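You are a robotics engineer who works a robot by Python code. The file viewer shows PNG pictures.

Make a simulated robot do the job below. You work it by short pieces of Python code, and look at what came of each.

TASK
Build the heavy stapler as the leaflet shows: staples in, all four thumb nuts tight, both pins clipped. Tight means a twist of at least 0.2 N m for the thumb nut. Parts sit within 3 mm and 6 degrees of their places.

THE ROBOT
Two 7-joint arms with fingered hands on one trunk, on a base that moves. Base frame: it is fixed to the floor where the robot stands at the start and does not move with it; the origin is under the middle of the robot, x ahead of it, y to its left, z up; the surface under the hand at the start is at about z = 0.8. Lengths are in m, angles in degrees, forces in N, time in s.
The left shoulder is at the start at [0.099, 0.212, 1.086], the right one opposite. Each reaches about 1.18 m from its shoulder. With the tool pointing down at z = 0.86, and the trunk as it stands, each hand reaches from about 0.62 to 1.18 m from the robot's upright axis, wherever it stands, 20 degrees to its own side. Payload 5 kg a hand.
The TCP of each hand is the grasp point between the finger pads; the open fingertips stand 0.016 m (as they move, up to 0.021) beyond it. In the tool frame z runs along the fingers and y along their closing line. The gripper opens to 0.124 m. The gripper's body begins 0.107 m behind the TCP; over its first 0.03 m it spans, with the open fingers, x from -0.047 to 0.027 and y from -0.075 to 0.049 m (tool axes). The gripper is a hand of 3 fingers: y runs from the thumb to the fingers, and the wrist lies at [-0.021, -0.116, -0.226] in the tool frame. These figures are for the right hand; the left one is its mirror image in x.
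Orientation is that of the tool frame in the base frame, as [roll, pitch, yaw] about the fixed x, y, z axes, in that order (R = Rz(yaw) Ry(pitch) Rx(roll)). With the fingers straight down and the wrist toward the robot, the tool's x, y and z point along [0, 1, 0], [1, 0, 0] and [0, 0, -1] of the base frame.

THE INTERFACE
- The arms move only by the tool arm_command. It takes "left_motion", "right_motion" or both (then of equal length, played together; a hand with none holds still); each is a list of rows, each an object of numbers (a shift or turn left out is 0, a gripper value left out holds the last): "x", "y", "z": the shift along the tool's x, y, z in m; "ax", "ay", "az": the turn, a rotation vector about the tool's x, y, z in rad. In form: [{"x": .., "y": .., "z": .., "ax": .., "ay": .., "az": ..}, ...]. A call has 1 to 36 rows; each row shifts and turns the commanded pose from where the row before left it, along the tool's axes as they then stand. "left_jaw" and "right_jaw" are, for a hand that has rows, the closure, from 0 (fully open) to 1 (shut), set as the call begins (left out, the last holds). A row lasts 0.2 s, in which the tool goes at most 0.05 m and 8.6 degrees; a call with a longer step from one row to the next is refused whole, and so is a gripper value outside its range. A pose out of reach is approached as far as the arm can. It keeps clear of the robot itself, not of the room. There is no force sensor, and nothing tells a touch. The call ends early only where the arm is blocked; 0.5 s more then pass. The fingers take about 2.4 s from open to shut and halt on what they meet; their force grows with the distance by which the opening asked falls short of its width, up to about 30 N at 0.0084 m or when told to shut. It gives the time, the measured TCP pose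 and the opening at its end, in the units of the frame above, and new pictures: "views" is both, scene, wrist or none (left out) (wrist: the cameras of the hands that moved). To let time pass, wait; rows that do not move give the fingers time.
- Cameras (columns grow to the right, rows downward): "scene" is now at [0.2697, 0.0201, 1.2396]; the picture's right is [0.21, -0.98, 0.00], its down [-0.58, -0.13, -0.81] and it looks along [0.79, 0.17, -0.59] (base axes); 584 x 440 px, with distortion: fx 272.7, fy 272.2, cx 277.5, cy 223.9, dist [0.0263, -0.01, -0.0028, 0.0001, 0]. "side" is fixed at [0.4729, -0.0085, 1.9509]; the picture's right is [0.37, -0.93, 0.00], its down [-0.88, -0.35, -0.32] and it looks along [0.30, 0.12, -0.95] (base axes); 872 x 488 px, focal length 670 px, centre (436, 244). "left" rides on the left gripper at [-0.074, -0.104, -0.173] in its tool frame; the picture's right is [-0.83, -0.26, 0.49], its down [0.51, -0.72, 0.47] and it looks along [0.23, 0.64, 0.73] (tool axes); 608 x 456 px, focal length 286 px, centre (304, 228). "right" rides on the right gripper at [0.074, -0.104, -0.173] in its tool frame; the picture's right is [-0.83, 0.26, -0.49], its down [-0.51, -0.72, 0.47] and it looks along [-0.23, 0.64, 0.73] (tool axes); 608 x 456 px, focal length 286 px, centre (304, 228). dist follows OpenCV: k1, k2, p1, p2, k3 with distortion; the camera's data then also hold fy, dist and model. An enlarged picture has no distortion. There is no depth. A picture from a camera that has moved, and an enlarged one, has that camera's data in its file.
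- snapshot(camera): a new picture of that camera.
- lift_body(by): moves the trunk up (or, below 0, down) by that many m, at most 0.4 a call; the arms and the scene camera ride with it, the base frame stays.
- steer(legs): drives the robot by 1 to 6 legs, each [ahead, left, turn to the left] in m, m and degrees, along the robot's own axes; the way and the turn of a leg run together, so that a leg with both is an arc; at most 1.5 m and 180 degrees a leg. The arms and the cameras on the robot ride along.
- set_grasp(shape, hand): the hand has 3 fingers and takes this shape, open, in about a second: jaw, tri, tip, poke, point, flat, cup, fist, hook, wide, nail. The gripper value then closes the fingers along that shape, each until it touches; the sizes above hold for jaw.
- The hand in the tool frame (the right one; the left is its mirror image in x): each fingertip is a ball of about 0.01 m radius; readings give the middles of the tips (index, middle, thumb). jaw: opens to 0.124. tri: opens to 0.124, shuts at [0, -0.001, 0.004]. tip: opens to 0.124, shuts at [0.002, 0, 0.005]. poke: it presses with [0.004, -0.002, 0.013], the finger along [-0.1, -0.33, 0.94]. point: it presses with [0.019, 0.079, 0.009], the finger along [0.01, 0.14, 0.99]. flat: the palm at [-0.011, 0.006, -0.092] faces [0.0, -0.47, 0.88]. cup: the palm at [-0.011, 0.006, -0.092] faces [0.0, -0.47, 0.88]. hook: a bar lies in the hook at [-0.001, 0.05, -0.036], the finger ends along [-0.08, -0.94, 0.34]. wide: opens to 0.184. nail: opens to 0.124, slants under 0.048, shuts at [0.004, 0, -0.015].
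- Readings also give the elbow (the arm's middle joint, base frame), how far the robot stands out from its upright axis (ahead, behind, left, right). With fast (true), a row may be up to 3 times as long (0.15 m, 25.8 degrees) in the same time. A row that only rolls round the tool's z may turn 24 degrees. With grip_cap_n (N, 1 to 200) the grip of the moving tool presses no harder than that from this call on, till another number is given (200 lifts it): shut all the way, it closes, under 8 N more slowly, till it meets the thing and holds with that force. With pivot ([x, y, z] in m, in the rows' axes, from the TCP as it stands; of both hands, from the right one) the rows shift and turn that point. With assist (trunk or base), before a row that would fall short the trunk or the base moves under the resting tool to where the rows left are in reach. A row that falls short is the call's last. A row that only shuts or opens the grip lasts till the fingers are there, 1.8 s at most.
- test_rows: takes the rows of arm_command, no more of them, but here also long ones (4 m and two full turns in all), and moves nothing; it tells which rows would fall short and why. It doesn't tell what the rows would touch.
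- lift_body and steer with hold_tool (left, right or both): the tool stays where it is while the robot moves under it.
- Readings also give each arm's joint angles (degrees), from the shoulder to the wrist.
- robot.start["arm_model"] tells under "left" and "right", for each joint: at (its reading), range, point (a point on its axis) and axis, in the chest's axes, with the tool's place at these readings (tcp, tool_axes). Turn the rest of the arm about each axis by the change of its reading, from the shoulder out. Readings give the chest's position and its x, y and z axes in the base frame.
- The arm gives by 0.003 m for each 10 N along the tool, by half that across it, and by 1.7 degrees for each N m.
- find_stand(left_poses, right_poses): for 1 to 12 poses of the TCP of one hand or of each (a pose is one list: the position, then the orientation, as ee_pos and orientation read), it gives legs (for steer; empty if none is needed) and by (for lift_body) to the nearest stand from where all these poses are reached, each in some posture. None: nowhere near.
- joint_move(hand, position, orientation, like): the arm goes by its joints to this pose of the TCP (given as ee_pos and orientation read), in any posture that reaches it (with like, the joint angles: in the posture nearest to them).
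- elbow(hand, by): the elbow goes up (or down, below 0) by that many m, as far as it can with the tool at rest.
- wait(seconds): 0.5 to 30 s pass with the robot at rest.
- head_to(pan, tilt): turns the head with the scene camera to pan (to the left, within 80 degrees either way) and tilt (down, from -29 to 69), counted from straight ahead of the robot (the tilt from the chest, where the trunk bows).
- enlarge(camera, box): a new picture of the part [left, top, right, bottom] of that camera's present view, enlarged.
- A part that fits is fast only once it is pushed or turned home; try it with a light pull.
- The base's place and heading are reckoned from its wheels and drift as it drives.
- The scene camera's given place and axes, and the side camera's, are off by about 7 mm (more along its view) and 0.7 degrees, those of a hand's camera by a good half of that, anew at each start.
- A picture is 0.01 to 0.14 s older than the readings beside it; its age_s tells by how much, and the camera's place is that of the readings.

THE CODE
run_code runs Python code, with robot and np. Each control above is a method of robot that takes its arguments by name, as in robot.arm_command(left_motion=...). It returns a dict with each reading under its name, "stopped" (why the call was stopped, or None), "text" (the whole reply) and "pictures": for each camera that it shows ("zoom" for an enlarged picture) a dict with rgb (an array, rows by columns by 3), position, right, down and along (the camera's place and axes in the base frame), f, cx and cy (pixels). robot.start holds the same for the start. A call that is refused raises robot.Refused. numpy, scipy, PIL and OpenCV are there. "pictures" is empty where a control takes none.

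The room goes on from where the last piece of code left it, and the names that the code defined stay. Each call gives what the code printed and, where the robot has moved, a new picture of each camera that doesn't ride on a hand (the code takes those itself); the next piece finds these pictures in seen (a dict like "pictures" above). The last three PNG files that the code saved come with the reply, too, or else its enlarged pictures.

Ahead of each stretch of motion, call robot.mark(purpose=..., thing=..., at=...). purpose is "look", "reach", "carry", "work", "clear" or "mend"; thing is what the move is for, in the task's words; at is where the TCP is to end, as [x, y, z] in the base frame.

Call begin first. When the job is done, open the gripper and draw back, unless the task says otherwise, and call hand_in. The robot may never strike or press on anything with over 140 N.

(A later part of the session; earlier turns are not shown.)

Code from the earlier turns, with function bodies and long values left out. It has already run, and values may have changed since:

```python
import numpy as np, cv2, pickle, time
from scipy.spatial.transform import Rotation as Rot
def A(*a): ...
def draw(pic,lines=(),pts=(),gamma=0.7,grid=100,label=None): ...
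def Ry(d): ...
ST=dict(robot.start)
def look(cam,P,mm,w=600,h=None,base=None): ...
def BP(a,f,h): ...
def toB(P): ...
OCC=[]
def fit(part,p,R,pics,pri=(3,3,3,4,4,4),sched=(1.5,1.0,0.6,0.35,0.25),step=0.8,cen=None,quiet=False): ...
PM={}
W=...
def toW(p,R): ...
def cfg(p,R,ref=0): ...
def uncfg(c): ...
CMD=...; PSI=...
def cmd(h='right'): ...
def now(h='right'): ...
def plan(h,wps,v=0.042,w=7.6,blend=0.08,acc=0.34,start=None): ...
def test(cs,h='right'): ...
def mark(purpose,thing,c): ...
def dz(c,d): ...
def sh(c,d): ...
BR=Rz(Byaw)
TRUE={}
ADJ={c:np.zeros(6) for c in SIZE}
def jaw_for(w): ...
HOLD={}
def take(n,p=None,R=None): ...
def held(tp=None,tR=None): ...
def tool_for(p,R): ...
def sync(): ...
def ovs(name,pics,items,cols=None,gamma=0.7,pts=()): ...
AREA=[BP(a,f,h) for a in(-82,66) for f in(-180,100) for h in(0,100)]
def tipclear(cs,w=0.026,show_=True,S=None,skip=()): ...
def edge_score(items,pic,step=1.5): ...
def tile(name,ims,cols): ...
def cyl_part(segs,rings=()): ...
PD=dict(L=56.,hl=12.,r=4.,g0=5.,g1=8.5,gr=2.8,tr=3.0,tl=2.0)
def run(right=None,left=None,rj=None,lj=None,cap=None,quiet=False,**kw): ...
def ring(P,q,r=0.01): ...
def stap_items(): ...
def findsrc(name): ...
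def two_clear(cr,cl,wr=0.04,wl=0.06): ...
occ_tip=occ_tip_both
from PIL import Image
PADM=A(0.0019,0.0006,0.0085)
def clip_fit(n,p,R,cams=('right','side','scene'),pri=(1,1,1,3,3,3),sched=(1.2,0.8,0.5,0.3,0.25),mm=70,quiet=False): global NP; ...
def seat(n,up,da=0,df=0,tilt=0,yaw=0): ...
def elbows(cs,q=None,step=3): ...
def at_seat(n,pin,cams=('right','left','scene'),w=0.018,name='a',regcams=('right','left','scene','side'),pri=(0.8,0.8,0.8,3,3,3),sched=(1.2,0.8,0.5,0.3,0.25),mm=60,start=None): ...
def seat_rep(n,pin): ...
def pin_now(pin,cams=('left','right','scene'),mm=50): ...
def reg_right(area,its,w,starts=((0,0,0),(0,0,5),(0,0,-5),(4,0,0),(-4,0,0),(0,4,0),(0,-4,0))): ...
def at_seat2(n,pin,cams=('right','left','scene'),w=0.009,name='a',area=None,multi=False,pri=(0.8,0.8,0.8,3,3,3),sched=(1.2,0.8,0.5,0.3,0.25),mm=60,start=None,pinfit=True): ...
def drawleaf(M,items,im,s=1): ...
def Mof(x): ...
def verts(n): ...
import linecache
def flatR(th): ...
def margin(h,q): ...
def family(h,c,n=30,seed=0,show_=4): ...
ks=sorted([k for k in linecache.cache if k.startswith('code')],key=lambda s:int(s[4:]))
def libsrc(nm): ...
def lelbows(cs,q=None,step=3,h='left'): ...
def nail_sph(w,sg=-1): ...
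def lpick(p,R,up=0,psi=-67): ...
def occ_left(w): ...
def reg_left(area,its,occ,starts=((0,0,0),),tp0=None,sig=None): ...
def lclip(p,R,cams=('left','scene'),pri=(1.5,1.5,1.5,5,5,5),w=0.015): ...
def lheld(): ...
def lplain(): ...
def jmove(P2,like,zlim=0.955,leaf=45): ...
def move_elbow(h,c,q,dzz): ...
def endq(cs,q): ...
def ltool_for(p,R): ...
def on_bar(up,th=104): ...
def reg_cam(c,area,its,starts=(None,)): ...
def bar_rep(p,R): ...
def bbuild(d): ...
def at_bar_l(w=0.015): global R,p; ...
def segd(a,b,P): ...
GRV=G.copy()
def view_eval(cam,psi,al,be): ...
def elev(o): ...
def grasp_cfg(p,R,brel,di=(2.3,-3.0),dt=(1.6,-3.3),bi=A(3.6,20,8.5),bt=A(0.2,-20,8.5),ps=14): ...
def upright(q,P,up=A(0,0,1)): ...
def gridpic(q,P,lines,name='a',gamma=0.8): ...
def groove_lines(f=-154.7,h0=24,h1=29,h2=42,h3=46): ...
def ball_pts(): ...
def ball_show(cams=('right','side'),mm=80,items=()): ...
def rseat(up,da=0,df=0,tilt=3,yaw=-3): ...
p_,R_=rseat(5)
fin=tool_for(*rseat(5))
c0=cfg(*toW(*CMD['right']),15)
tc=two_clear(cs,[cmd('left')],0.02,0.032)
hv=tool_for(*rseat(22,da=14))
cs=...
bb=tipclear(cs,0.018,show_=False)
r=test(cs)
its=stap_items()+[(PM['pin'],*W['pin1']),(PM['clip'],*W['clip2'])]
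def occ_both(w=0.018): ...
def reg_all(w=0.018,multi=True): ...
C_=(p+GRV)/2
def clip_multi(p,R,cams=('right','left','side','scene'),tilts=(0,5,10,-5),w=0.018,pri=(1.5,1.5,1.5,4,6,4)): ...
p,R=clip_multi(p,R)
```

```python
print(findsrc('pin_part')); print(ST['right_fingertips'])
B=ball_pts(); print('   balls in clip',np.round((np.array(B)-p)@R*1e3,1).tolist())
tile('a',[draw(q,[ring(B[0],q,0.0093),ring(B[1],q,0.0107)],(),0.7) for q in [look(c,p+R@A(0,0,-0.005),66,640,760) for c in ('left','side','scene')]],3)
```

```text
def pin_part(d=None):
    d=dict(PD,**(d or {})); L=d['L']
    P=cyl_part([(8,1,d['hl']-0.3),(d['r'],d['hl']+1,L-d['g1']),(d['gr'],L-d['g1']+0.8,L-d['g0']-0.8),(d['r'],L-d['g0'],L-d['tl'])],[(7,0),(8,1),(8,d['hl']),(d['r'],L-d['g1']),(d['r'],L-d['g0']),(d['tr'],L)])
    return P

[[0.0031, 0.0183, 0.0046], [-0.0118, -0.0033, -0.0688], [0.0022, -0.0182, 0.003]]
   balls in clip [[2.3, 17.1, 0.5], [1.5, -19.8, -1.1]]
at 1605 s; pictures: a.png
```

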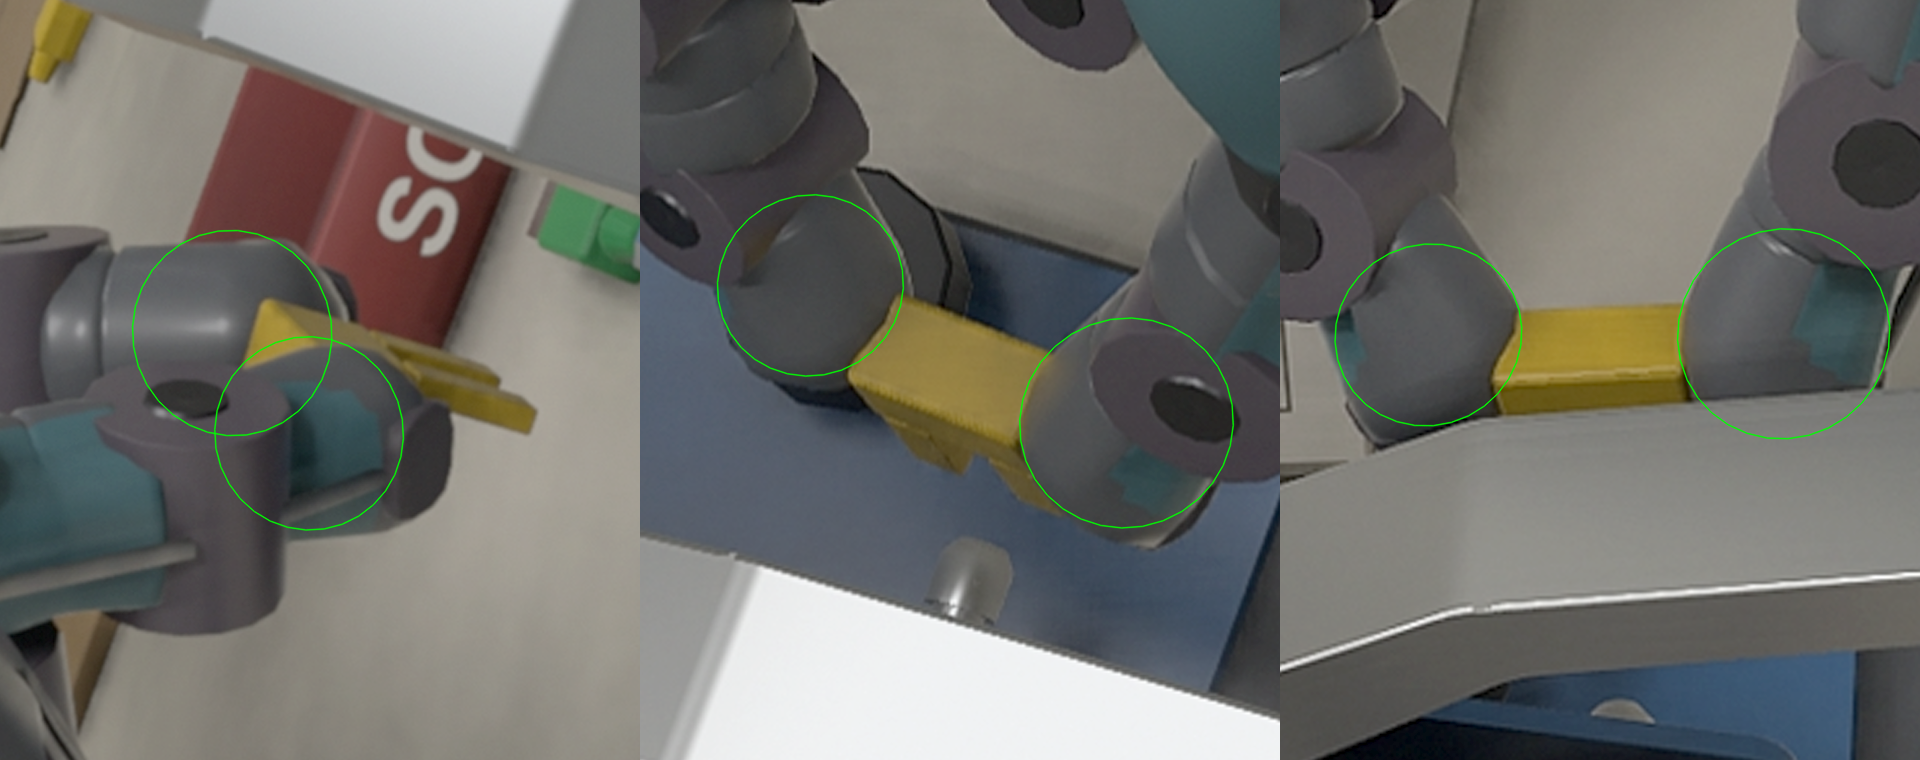

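```python
print(PD)
PD2=dict(PD,L=56.4,g1=12.5,g0=7.35,gr=2.7,r=3.85,tl=2.0,tr=2.5)
def pin_part2(d):
    L=d['L']; return cyl_part([(8,1,d['hl']-0.3),(d['r'],d['hl']+1,L-d['g1']),(d['gr'],L-d['g1']+0.3,L-d['g0']-0.3),(d['r'],L-d['g0'],L-d['tl'])],[(7,0),(8,1),(8,d['hl']),(d['r'],L-d['g1']),(d['r'],L-d['g0']),(d['tr'],L)])
PM['pin']=pin_part2(PD2)
def groove(n):
    p,R=W[n]; return toB(p+R@A(0,0,0.0465))
occ_both(); OCC.append((p+R@A(0,0,-0.008),0.012)); OCC.append((p+R@A(-0.003,0,-0.02),0.009))
pp2,Rp2=W['pin2']; OCC.extend([(pp2+Rp2@A(0,0,s*1e-3),0.0062) for s in np.arange(16,38,3.)])
Qp=[look(c,GRV,40,700) for c in('left','right','side')]+[look(c,pp2+Rp2@A(0,0,0.006),50,700) for c in('scene','side')]
W['pin2']=fit(PM['pin'],pp2+A(0,0,-0.0006),Rp2,Qp,pri=(0.7,.7,.7,0.01,1,1),sched=(1.0,0.6,0.4,0.25,0.2),cen=(0,0,46),step=0.3); print(np.round(groove('pin2'),2),np.round(toB(W['pin2'][0]),2))
GRV=BP(*groove('pin2')); seat_rep('clip1','pin2')
ovs('a',[look(c,GRV,30,480,480) for c in('left','right','side')]+[look('scene',pp2+Rp2@A(0,0,0.006),40,480,480)],[(PM['pin'],*W['pin2'])]+stap_items(),cols=4)
```

```text
{'L': 56.0, 'hl': 12.0, 'r': 3.9, 'g0': 8.0, 'g1': 12.6, 'gr': 2.85, 'tr': 1.9, 'tl': 2.2}
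  fit d(mm,deg) [ 0.06  0.37 -0.49 -0.    0.7   0.22] n 1545 inl 0.83 sd [0.03 0.06 0.06 0.01 0.11 0.09]
[  19.06 -154.42   34.47] [ -27.43 -154.76   35.1 ]
   leg ends - groove [14.   -5.05 24.5 ] | seat point [14.33 -4.76 28.6 ]
at 1605 s; pictures: a.png
```

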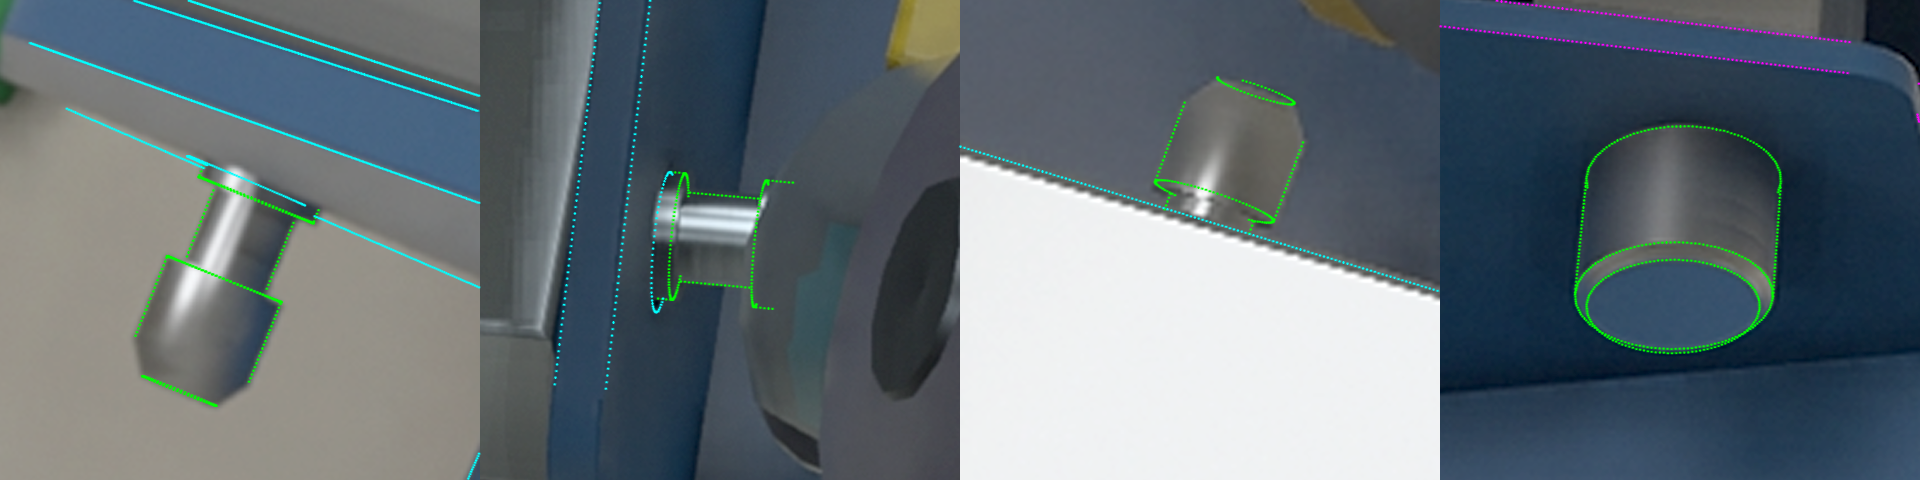

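```python
sync(); PSI['right']=86
def rseat(up,da=0,df=0,tilt=2,yaw=-1.5): return seat('pin2',up,da=da,df=df,tilt=tilt,yaw=yaw)
t1=tool_for(*rseat(17,da=3)); t2=tool_for(*rseat(10.5,da=0.8)); cs=plan('right',[t1,t2],v=[0.009,0.005],w=3,blend=0.003)
bb=tipclear(cs,0.018,show_=False); print(len(cs),np.round(t2,4),{k:v for k,v in bb.items() if v[0]<20}); assert bb['handle'][0]>4 and bb['plates'][0]>2
run(right=cs,rj=1.0,cap=2.5); print(ST['right_fingertips'])
def check_rear(w=0.018,tilts=(0,3,-3)):
    global p,R
    TRUE['right']=uncfg(cmd()); reg_all(w,multi=False); reg_cam('scene',AREA,its)
    p,R=clip_multi(*held(),tilts=tilts,w=w,pri=(1,1,1,3,3,3)); seat_rep('clip1','pin2')
    q=look('left',BP(22,-154.5,46),50,900,900); o,Mx=upright(q,GRV); im=gridpic(q,GRV,[([p+R@v*1e-3 for v in l],(0,255,0),'') for l in PM['clip'].L][:0]); Image.fromarray(im).save('b.png')
    ovs('a',[look(c,p+R@A(0,0,-0.016),56,640,700) for c in('right','left','side')],[(PM['clip'],p,R),(PM['pin'],*W['pin2'])],cols=3)
check_rear()
```

```text
5 [ 0.6022  0.3101  0.8822 89.892   2.7886 29.1804] {'plates': (4.4, 'ix tip', 4), 'lever': (19.7, 'ix dip', 4), 'handle': (8.9, 'ix dip', 4), 'pin2': (17.8, 'ix tip', 4)}
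right at [0.5987 0.3099 0.8799] [89.8  3.  29.7] err mm/deg [-3.5 -0.2 -2.3 -0.1  0.2  0.5] w 0.0176 q [114  30 -86 101 123 -62 -20] elb [ 0.55 -0.22  1.06] t 1606.1
[[0.0019, 0.0191, 0.0045], [-0.0114, -0.0038, -0.0646], [0.0003, -0.0183, 0.0034]]
   left (np.float32(1334.7151), np.int64(2232)) true-cmd [-4.3  3.5 -2.2  0.3 -0.1  0.1]
   right (np.float32(1086.0374), np.int64(2057)) true-cmd [-0.2 -0.8  0.6  0.1 -0.1  0.2]
   scene (np.float32(1602.9874), np.int64(2213)) [ 2.32 -3.39  0.01 -0.29 -0.22 -0.08]
   scores [699, 696, 695, 692, 560, 559] [(64, 155), (237, 374), (241, 413), (155, 254)] pads in clip [ 1.7 -2.6 -0.4] rot in base [0.2 1.6 0.3]
   leg ends - groove [ 1.48 -0.47  6.12] | seat point [ 1.59 -0.48 10.25]
at 1606 s; pictures: scene, side, b.png, a.png
```

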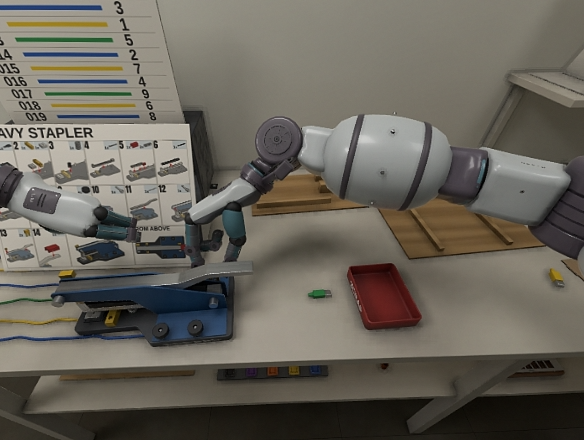

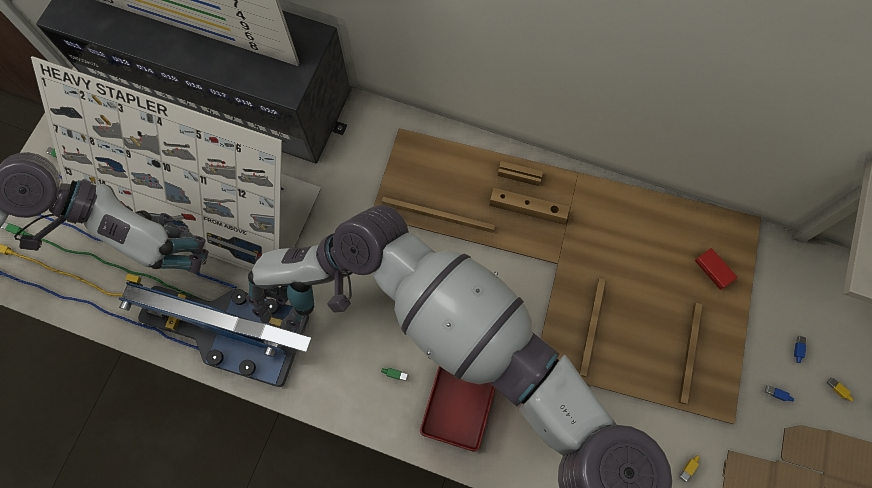

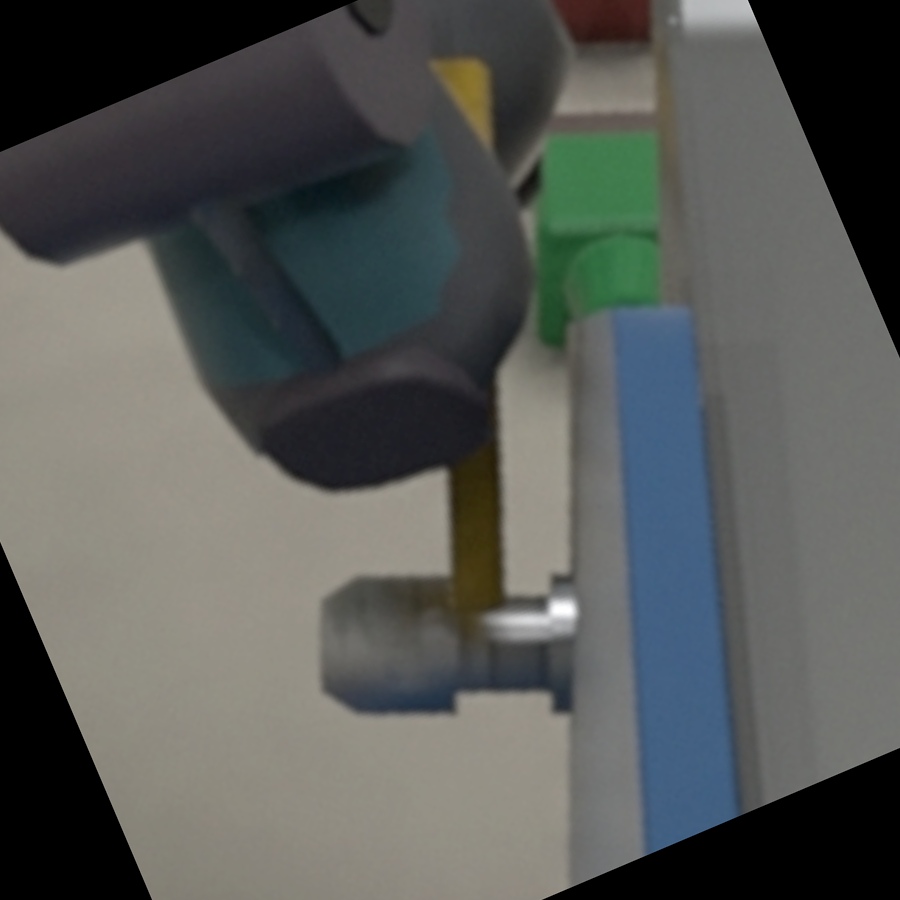

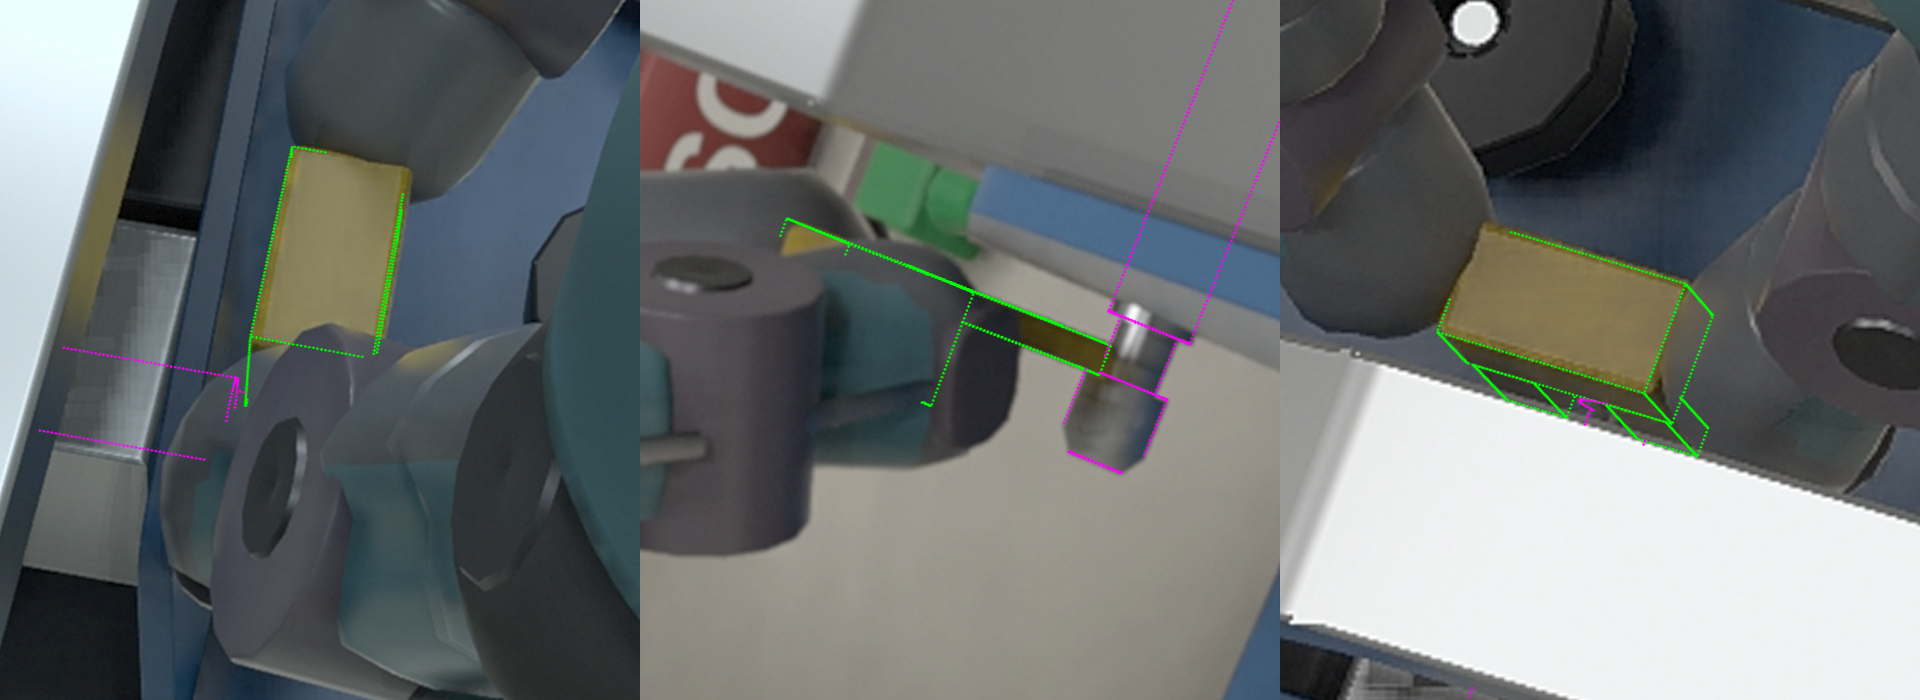

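```python
c0=cmd(); t1=sh(c0,BR@A(-1.25,0.45,-1.2)*1e-3); t2=sh(c0,BR@A(-1.25,0.45,-3.8)*1e-3); t3=sh(c0,BR@A(-1.25,0.45,-6.0)*1e-3)
run(right=[t1,t2,t3]); print(ST['right_fingertips'])
check_rear()
```

```text
right at [0.5994 0.3087 0.873 ] [89.8  3.  29.7] err mm/deg [-1.5 -1.7 -3.2 -0.1  0.2  0.5] w 0.0174 q [114  30 -86 101 123 -62 -20] elb [ 0.55 -0.22  1.06] t 1607.0
[[0.0022, 0.0175, 0.0051], [-0.0114, -0.0038, -0.0646], [0.0007, -0.0184, 0.0021]]
   left (np.float32(1304.8427), np.int64(2230)) true-cmd [-4.2  3.7 -2.   0.3 -0.1  0. ]
   right (np.float32(1033.3862), np.int64(2017)) true-cmd [ 1.6 -1.4  0.9  0.1 -0.2  0.1]
   scene (np.float32(1637.1747), np.int64(2209)) [ 2.66 -3.35  0.13 -0.29 -0.24 -0.06]
   scores [677, 657, 641, 637, 634, 633] [(73, 132), (289, 377), (195, 350), (119, 290)] pads in clip [ 1.8 -2.6  0.5] rot in base [-0.8  3.4  1.1]
   leg ends - groove [ 0.98 -1.36 -0.33] | seat point [ 1.22 -1.31  3.79]
at 1607 s; pictures: scene, side, b.png, a.png
```

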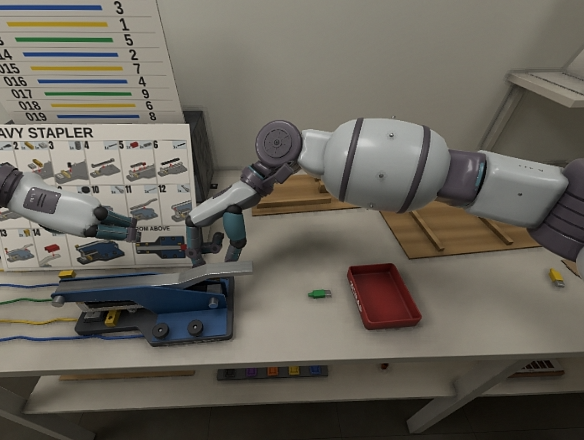

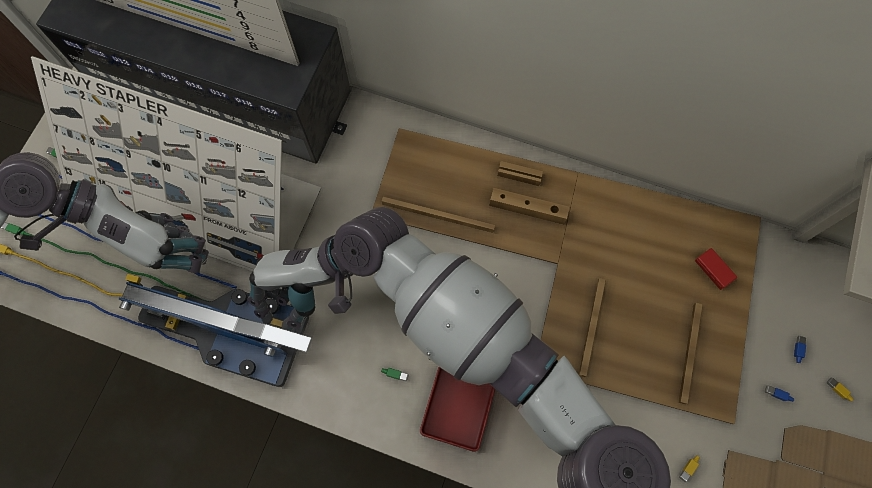

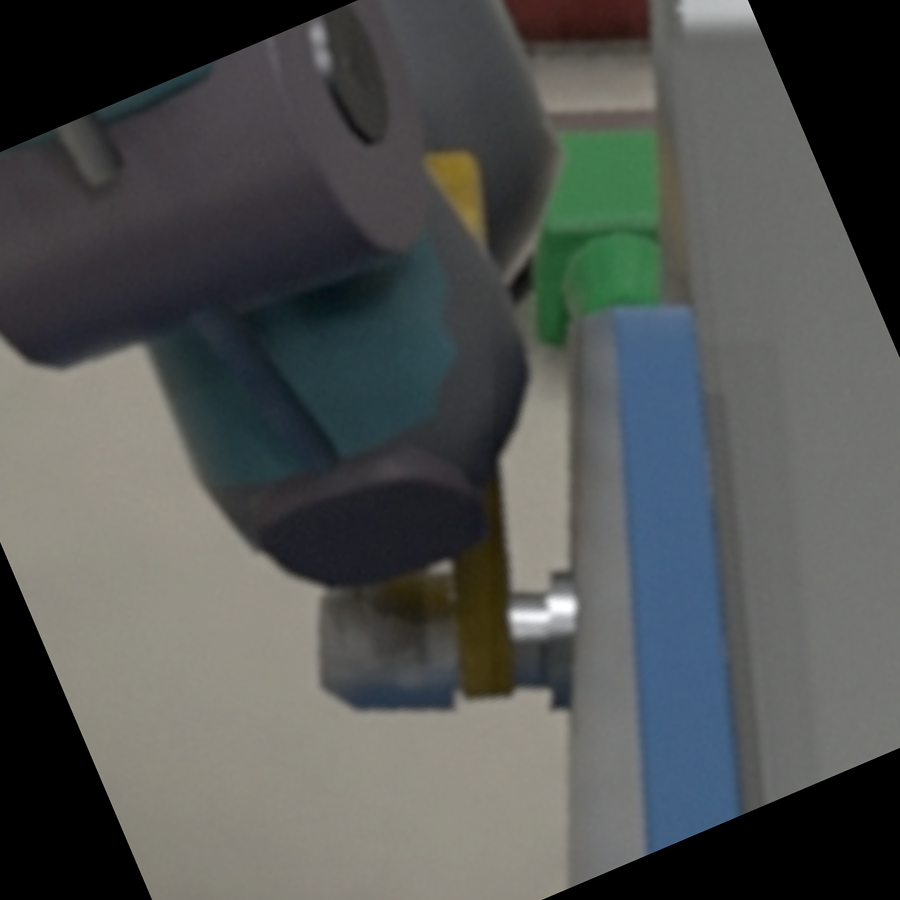

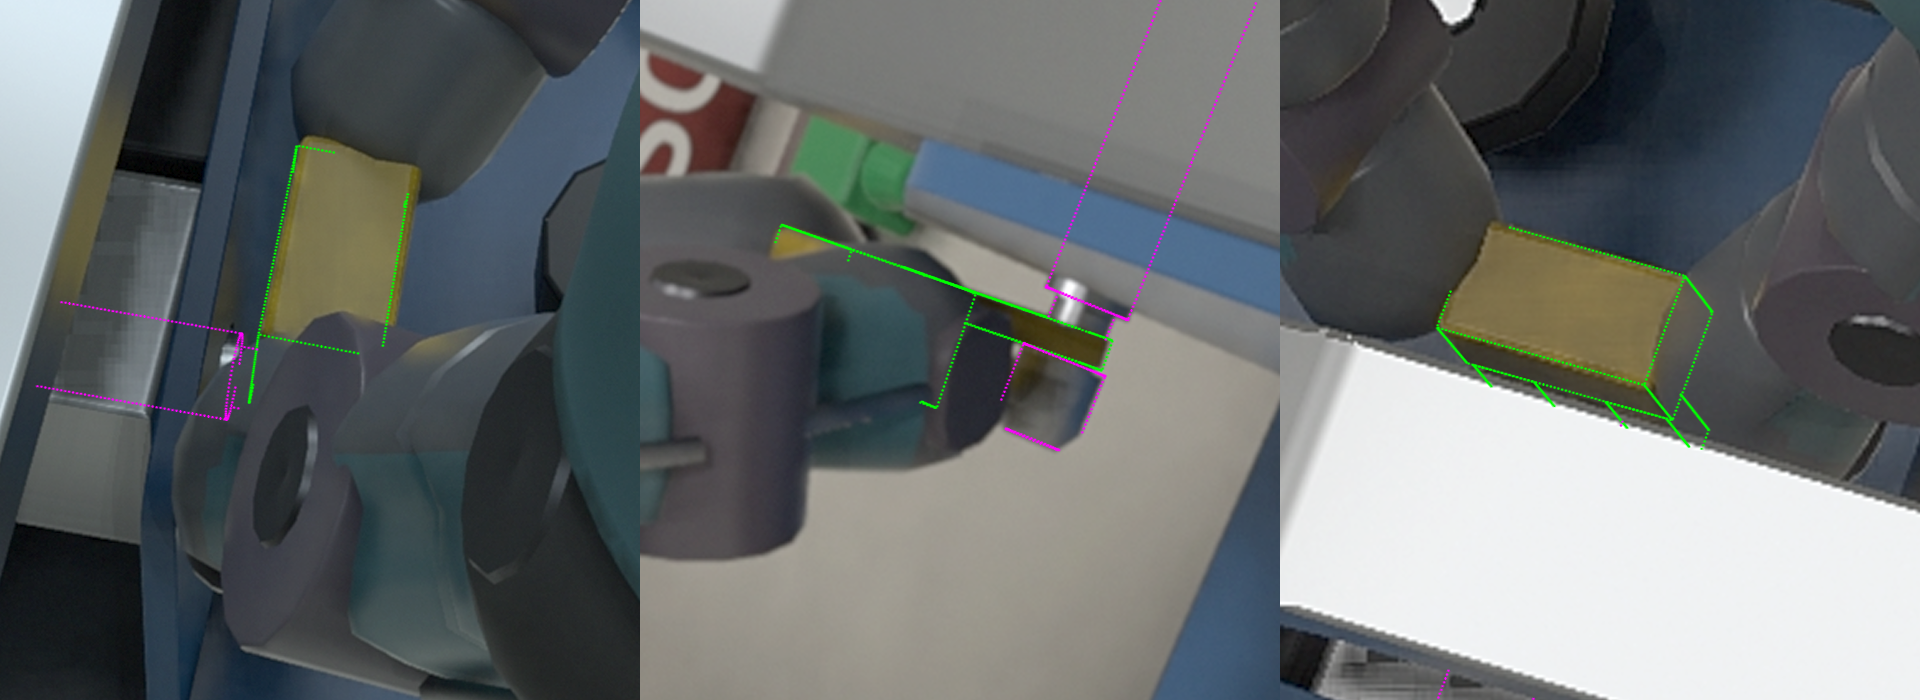

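```python
c0=cmd(); t1=sh(c0,BR@A(-0.7,0.6,-1.5)*1e-3); t2=sh(c0,BR@A(-1.0,0.8,-4.2)*1e-3)
mark('work','rear clip',dz(t2,-0.003)); run(right=[t1,t2]); print(ST['right_fingertips'])
check_rear()
```

```text
right at [0.5982 0.31   0.8681] [89.8  3.  29.7] err mm/deg [-1.6 -1.2 -3.9 -0.1  0.2  0.5] w 0.0182 q [114  30 -86 101 122 -62 -20] elb [ 0.54 -0.22  1.05] t 1607.9
[[0.0028, 0.0173, 0.0047], [-0.0114, -0.0038, -0.0646], [0.0004, -0.0166, 0.0023]]
   left (np.float32(1295.1653), np.int64(2229)) true-cmd [-4.2  3.5 -2.1  0.3 -0.1  0. ]
   right (np.float32(1047.7512), np.int64(1998)) true-cmd [ 1.2 -1.1  0.1  0.1 -0.2  0.2]
   scene (np.float32(1625.7701), np.int64(2200)) [ 2.73 -3.59  0.4  -0.33 -0.25 -0.06]
   scores [539, 518, 515, 514, 487, 445] [(52, 155), (235, 411), (144, 283), (107, 358)] pads in clip [ 2.  -2.5 -0.3] rot in base [-1.9  0.7  0.4]
   leg ends - groove [ 0.68 -0.7  -4.82] | seat point [ 0.73 -0.56 -0.69]
at 1608 s; pictures: scene, side, b.png, a.png
```

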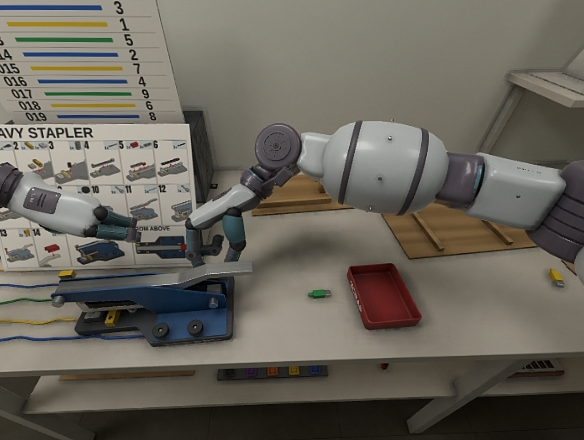

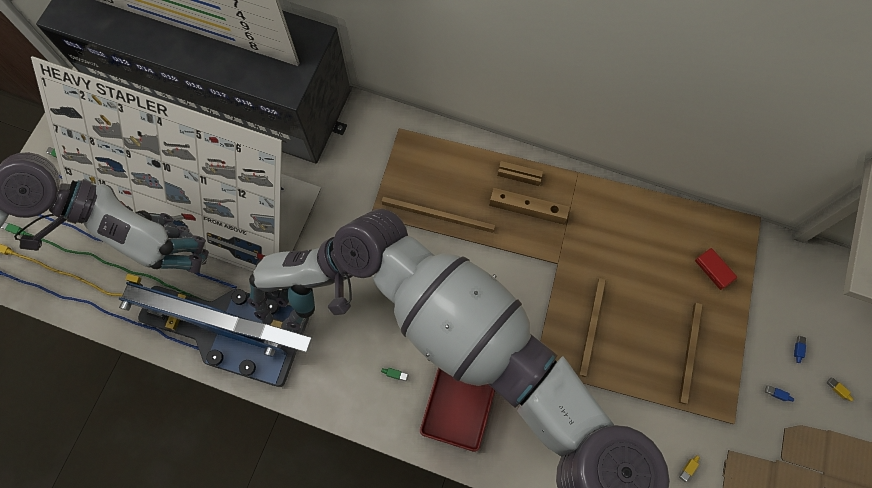

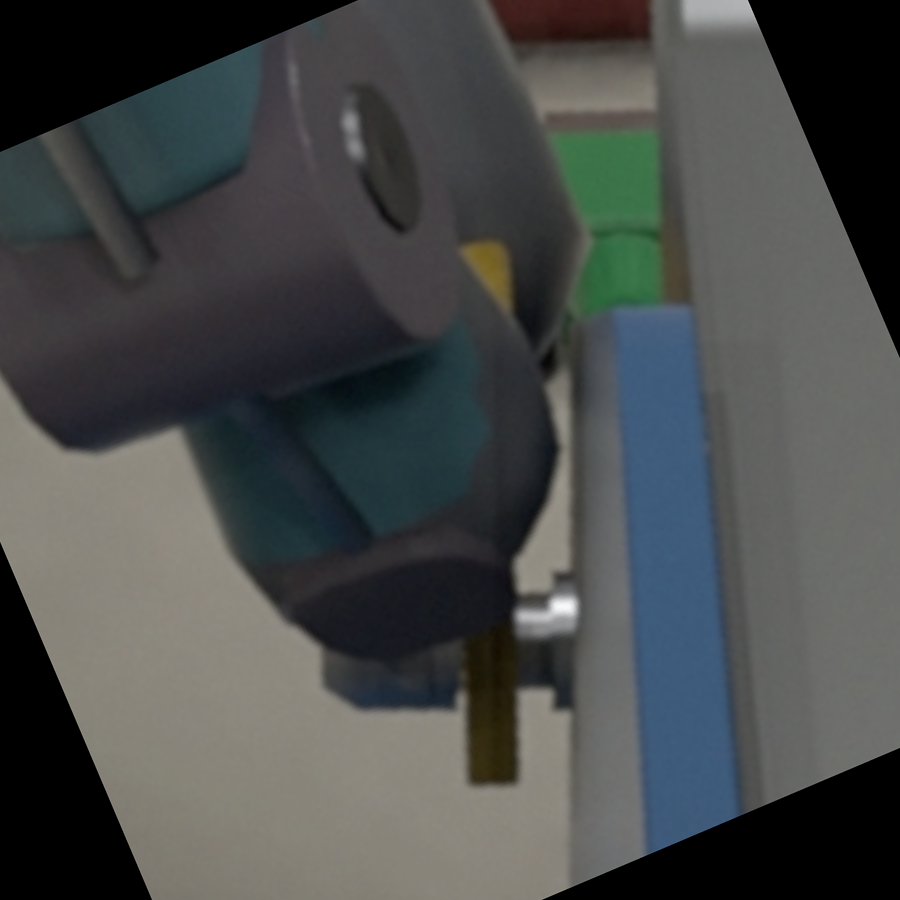

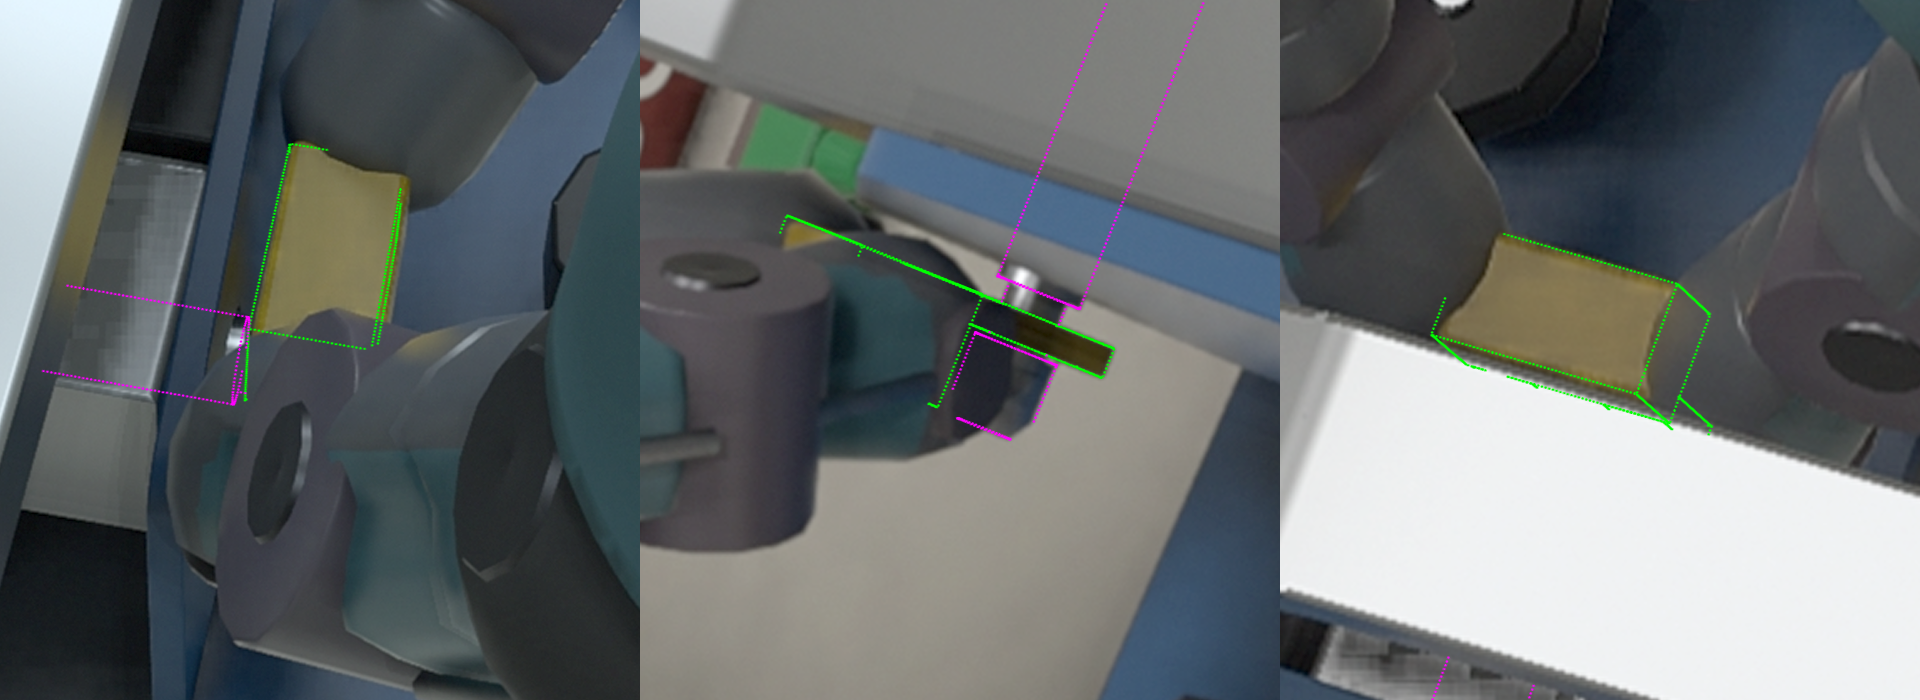

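```python
c0=cmd(); run(right=[c0],rj=jaw_for(0.026)); print(ST['right_fingertips'])
HOLD.clear(); take('clip1',*seat('pin2',-2,da=0.3)); check_rear(w=0.027); HOLD.clear()
```

```text
right at [0.5982 0.31   0.8683] [89.8  3.  29.7] err mm/deg [-1.6 -1.2 -3.7 -0.1  0.2  0.5] w 0.0282 q [114  30 -86 101 122 -62 -20] elb [ 0.54 -0.22  1.05] t 1609.3
[[0.0015, 0.0229, 0.0054], [-0.0126, -0.0039, -0.0573], [-0.0005, -0.0236, 0.0022]]
   left (np.float32(1105.1602), np.int64(2225)) true-cmd [-4.3  2.9 -2.2  0.1 -0.1  0.1]
   right (np.float32(1001.4084), np.int64(1981)) true-cmd [ 1.1 -1.   0.5  0.1 -0.2  0.1]
   scene (np.float32(1618.4343), np.int64(2199)) [ 2.9  -3.89  0.68 -0.37 -0.27 -0.06]
   scores [638, 578, 563, 514, 498, 448] [(125, 253), (302, 416), (110, 129), (100, 374)] pads in clip [ 3.9 -1.7  0.7] rot in base [-0.9  0.9  0.1]
   leg ends - groove [-1.34 -1.01 -5.36] | seat point [-1.28 -0.95 -1.24]
at 1609 s; pictures: scene, side, b.png, a.png
```

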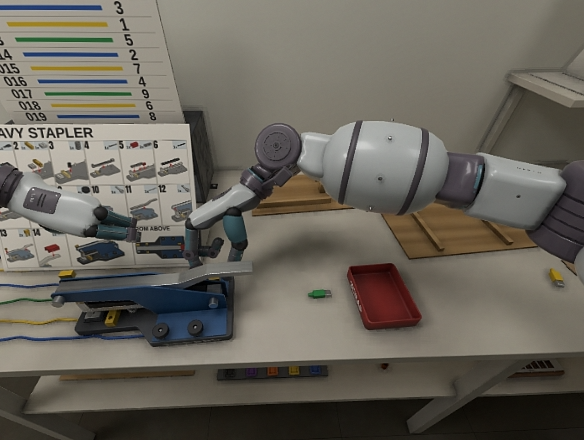

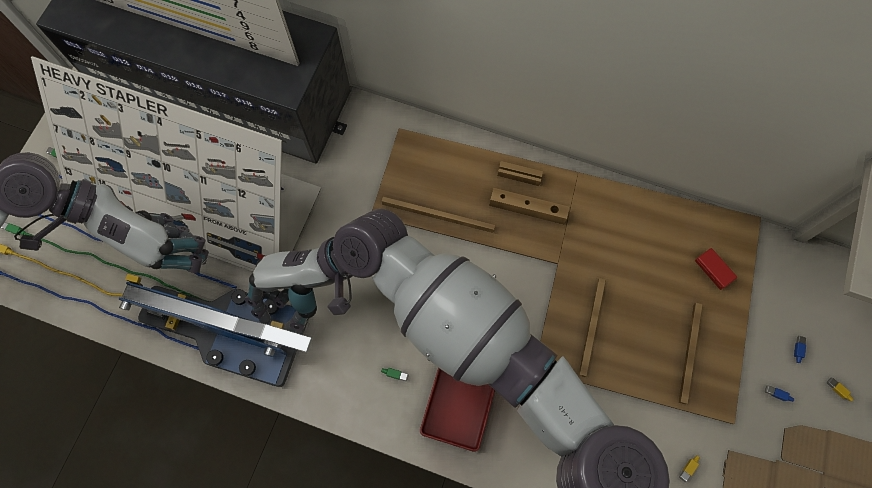

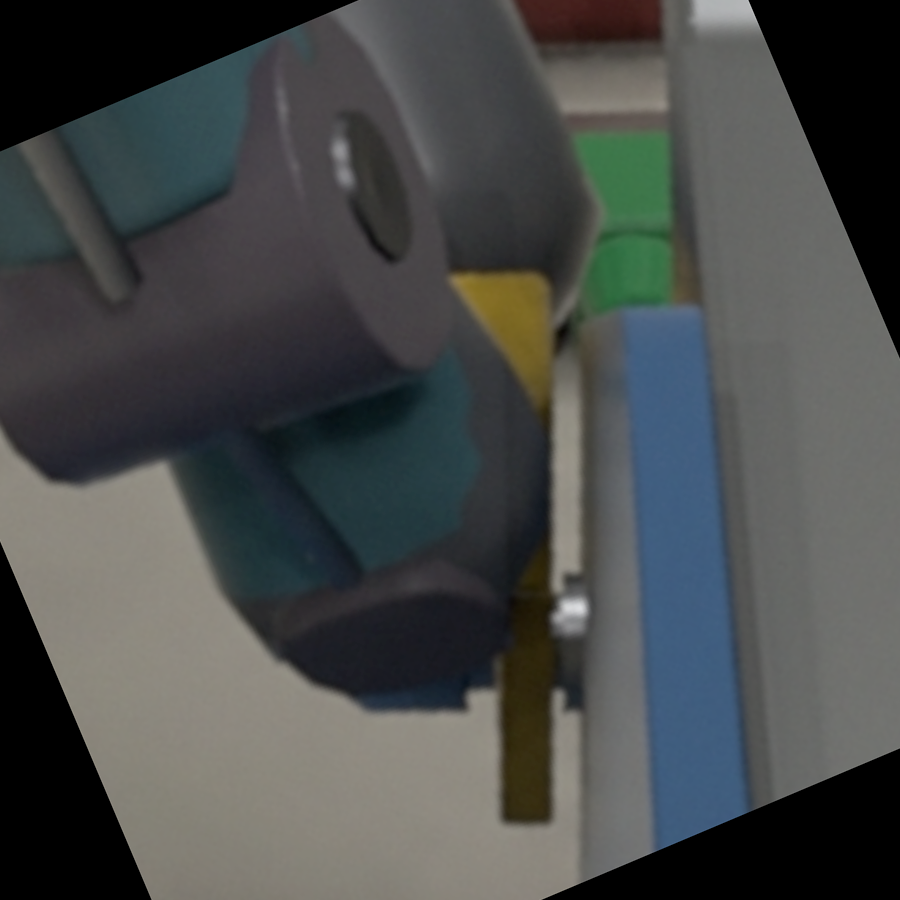

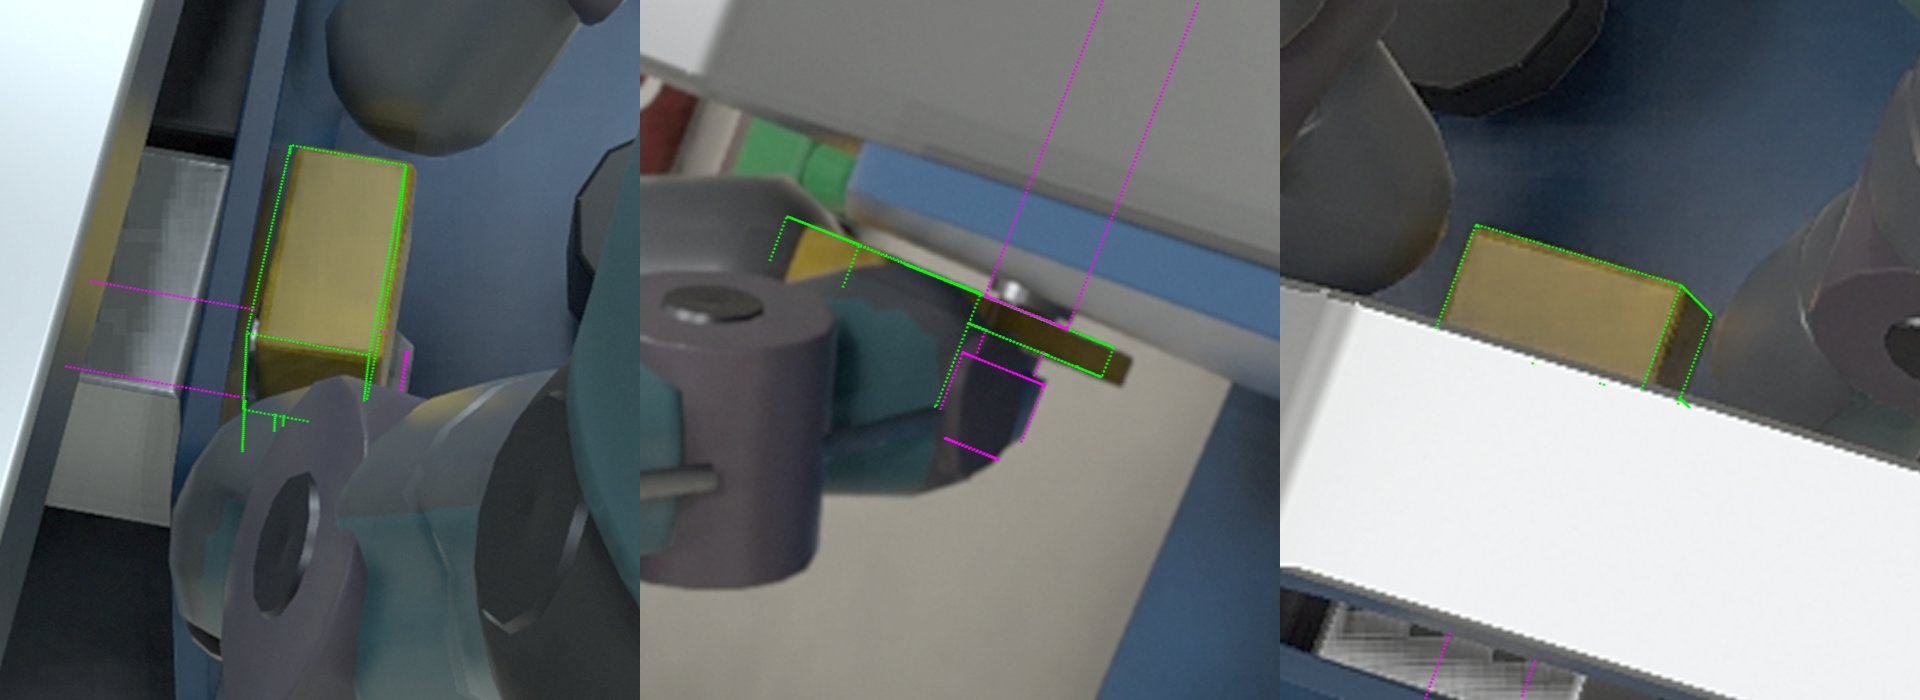

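```python
occ_both(0.027); OCC.extend([(BP(0,f,100),0.0115) for f in np.arange(-225,-140,6.)])
p1_,R1_=seat('pin2',-3.2,da=-0.9,df=-0.3); W['clip1']=fit(PM['clip'],p1_,R1_,[look(c,p1_+A(0,0,-0.012),60,700) for c in('right','left','side')],pri=(0.6,0.6,0.6,1,1,1),sched=(0.6,0.4,0.25),cen=(0,0,-10),step=0.4); seat_rep('clip1','pin2')
pk,Rk=W['clip1']; print(np.round(toB(pk),1)); sync(); c0=cmd(); tR=uncfg(c0)[1]
BIS=A(2.9,9.4,9.3)*1e-3 # index ball, tips shut
def over_clip(h): return cfg(pk+BR@A(1.3,-3.0,h)*1e-3-tR@BIS,tR,c0[3])
up1=sh(c0,BR@A(0.001,-0.002,0.014)); hvp=over_clip(15.5); print(np.round((hvp-c0)[:3]@BR*1e3,1))
print({k:v for k,v in tipclear([up1,hvp,over_clip(9.3)],0.001,show_=False).items() if v[0]<20})
mark('work','rear clip',over_clip(10))
run(right=plan('right',[up1],v=0.007),quiet=True); run(right=plan('right',[hvp],v=0.004)+[hvp],rj=1.0,cap=12); print(ST['right_fingertips'])
TRUE['right']=uncfg(cmd()); reg_all(0.001,multi=False); B=ball_pts(); print('   balls in clip',np.round((np.array(B)-pk)@Rk*1e3,1).tolist())
q=look('left',BP(22,-154.5,54),56,900,900); Image.fromarray(gridpic(q,GRV,[])).save('b.png')
ovs('a',[look(c,pk,70,640,700) for c in('right','side')],[(PM['clip'],pk,Rk),(PM['pin'],*W['pin2'])],cols=2,pts=B)
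```

```text
fit d(mm,deg) [-0.1   0.07  0.27 -0.55  0.57  0.77] n 736 inl 0.65 sd [0.03 0.11 0.11 0.52 0.17 0.24]
   leg ends - groove [-1.16 -0.41 -7.02] | seat point [-1.11 -0.37 -2.89]
[  21.9 -154.6   52.9]
[-2.1 -9.8 13. ]
{'plates': (2.7, 'ix tip', 2), 'handle': (4.9, 'ix dip', 1), 'pin2': (12.0, 'ix tip', 2)}
right at [0.5988 0.3003 0.883 ] [89.8  3.1 29.7] err mm/deg [-0.9  0.1 -2.5 -0.1  0.5  0.4] w 0.0000 q [115  31 -86 102 123 -62 -20] elb [ 0.55 -0.23  1.06] t 1611.7
[[0.0036, 0.0061, 0.0049], [-0.0125, -0.004, -0.058], [-0.0007, -0.0102, 0.0032]]
   left (np.float32(1348.2029), np.int64(2227)) true-cmd [-4.3  3.2 -2.3  0.2 -0.1  0.1]
   right (np.float32(1130.8287), np.int64(2036)) true-cmd [-0.   0.6 -0.9 -0.   0.4  0.2]
   balls in clip [[0.3, -4.2, 15.5], [3.2, -21.1, 13.2]]
at 1630 s; pictures: scene, side, b.png, a.png
```

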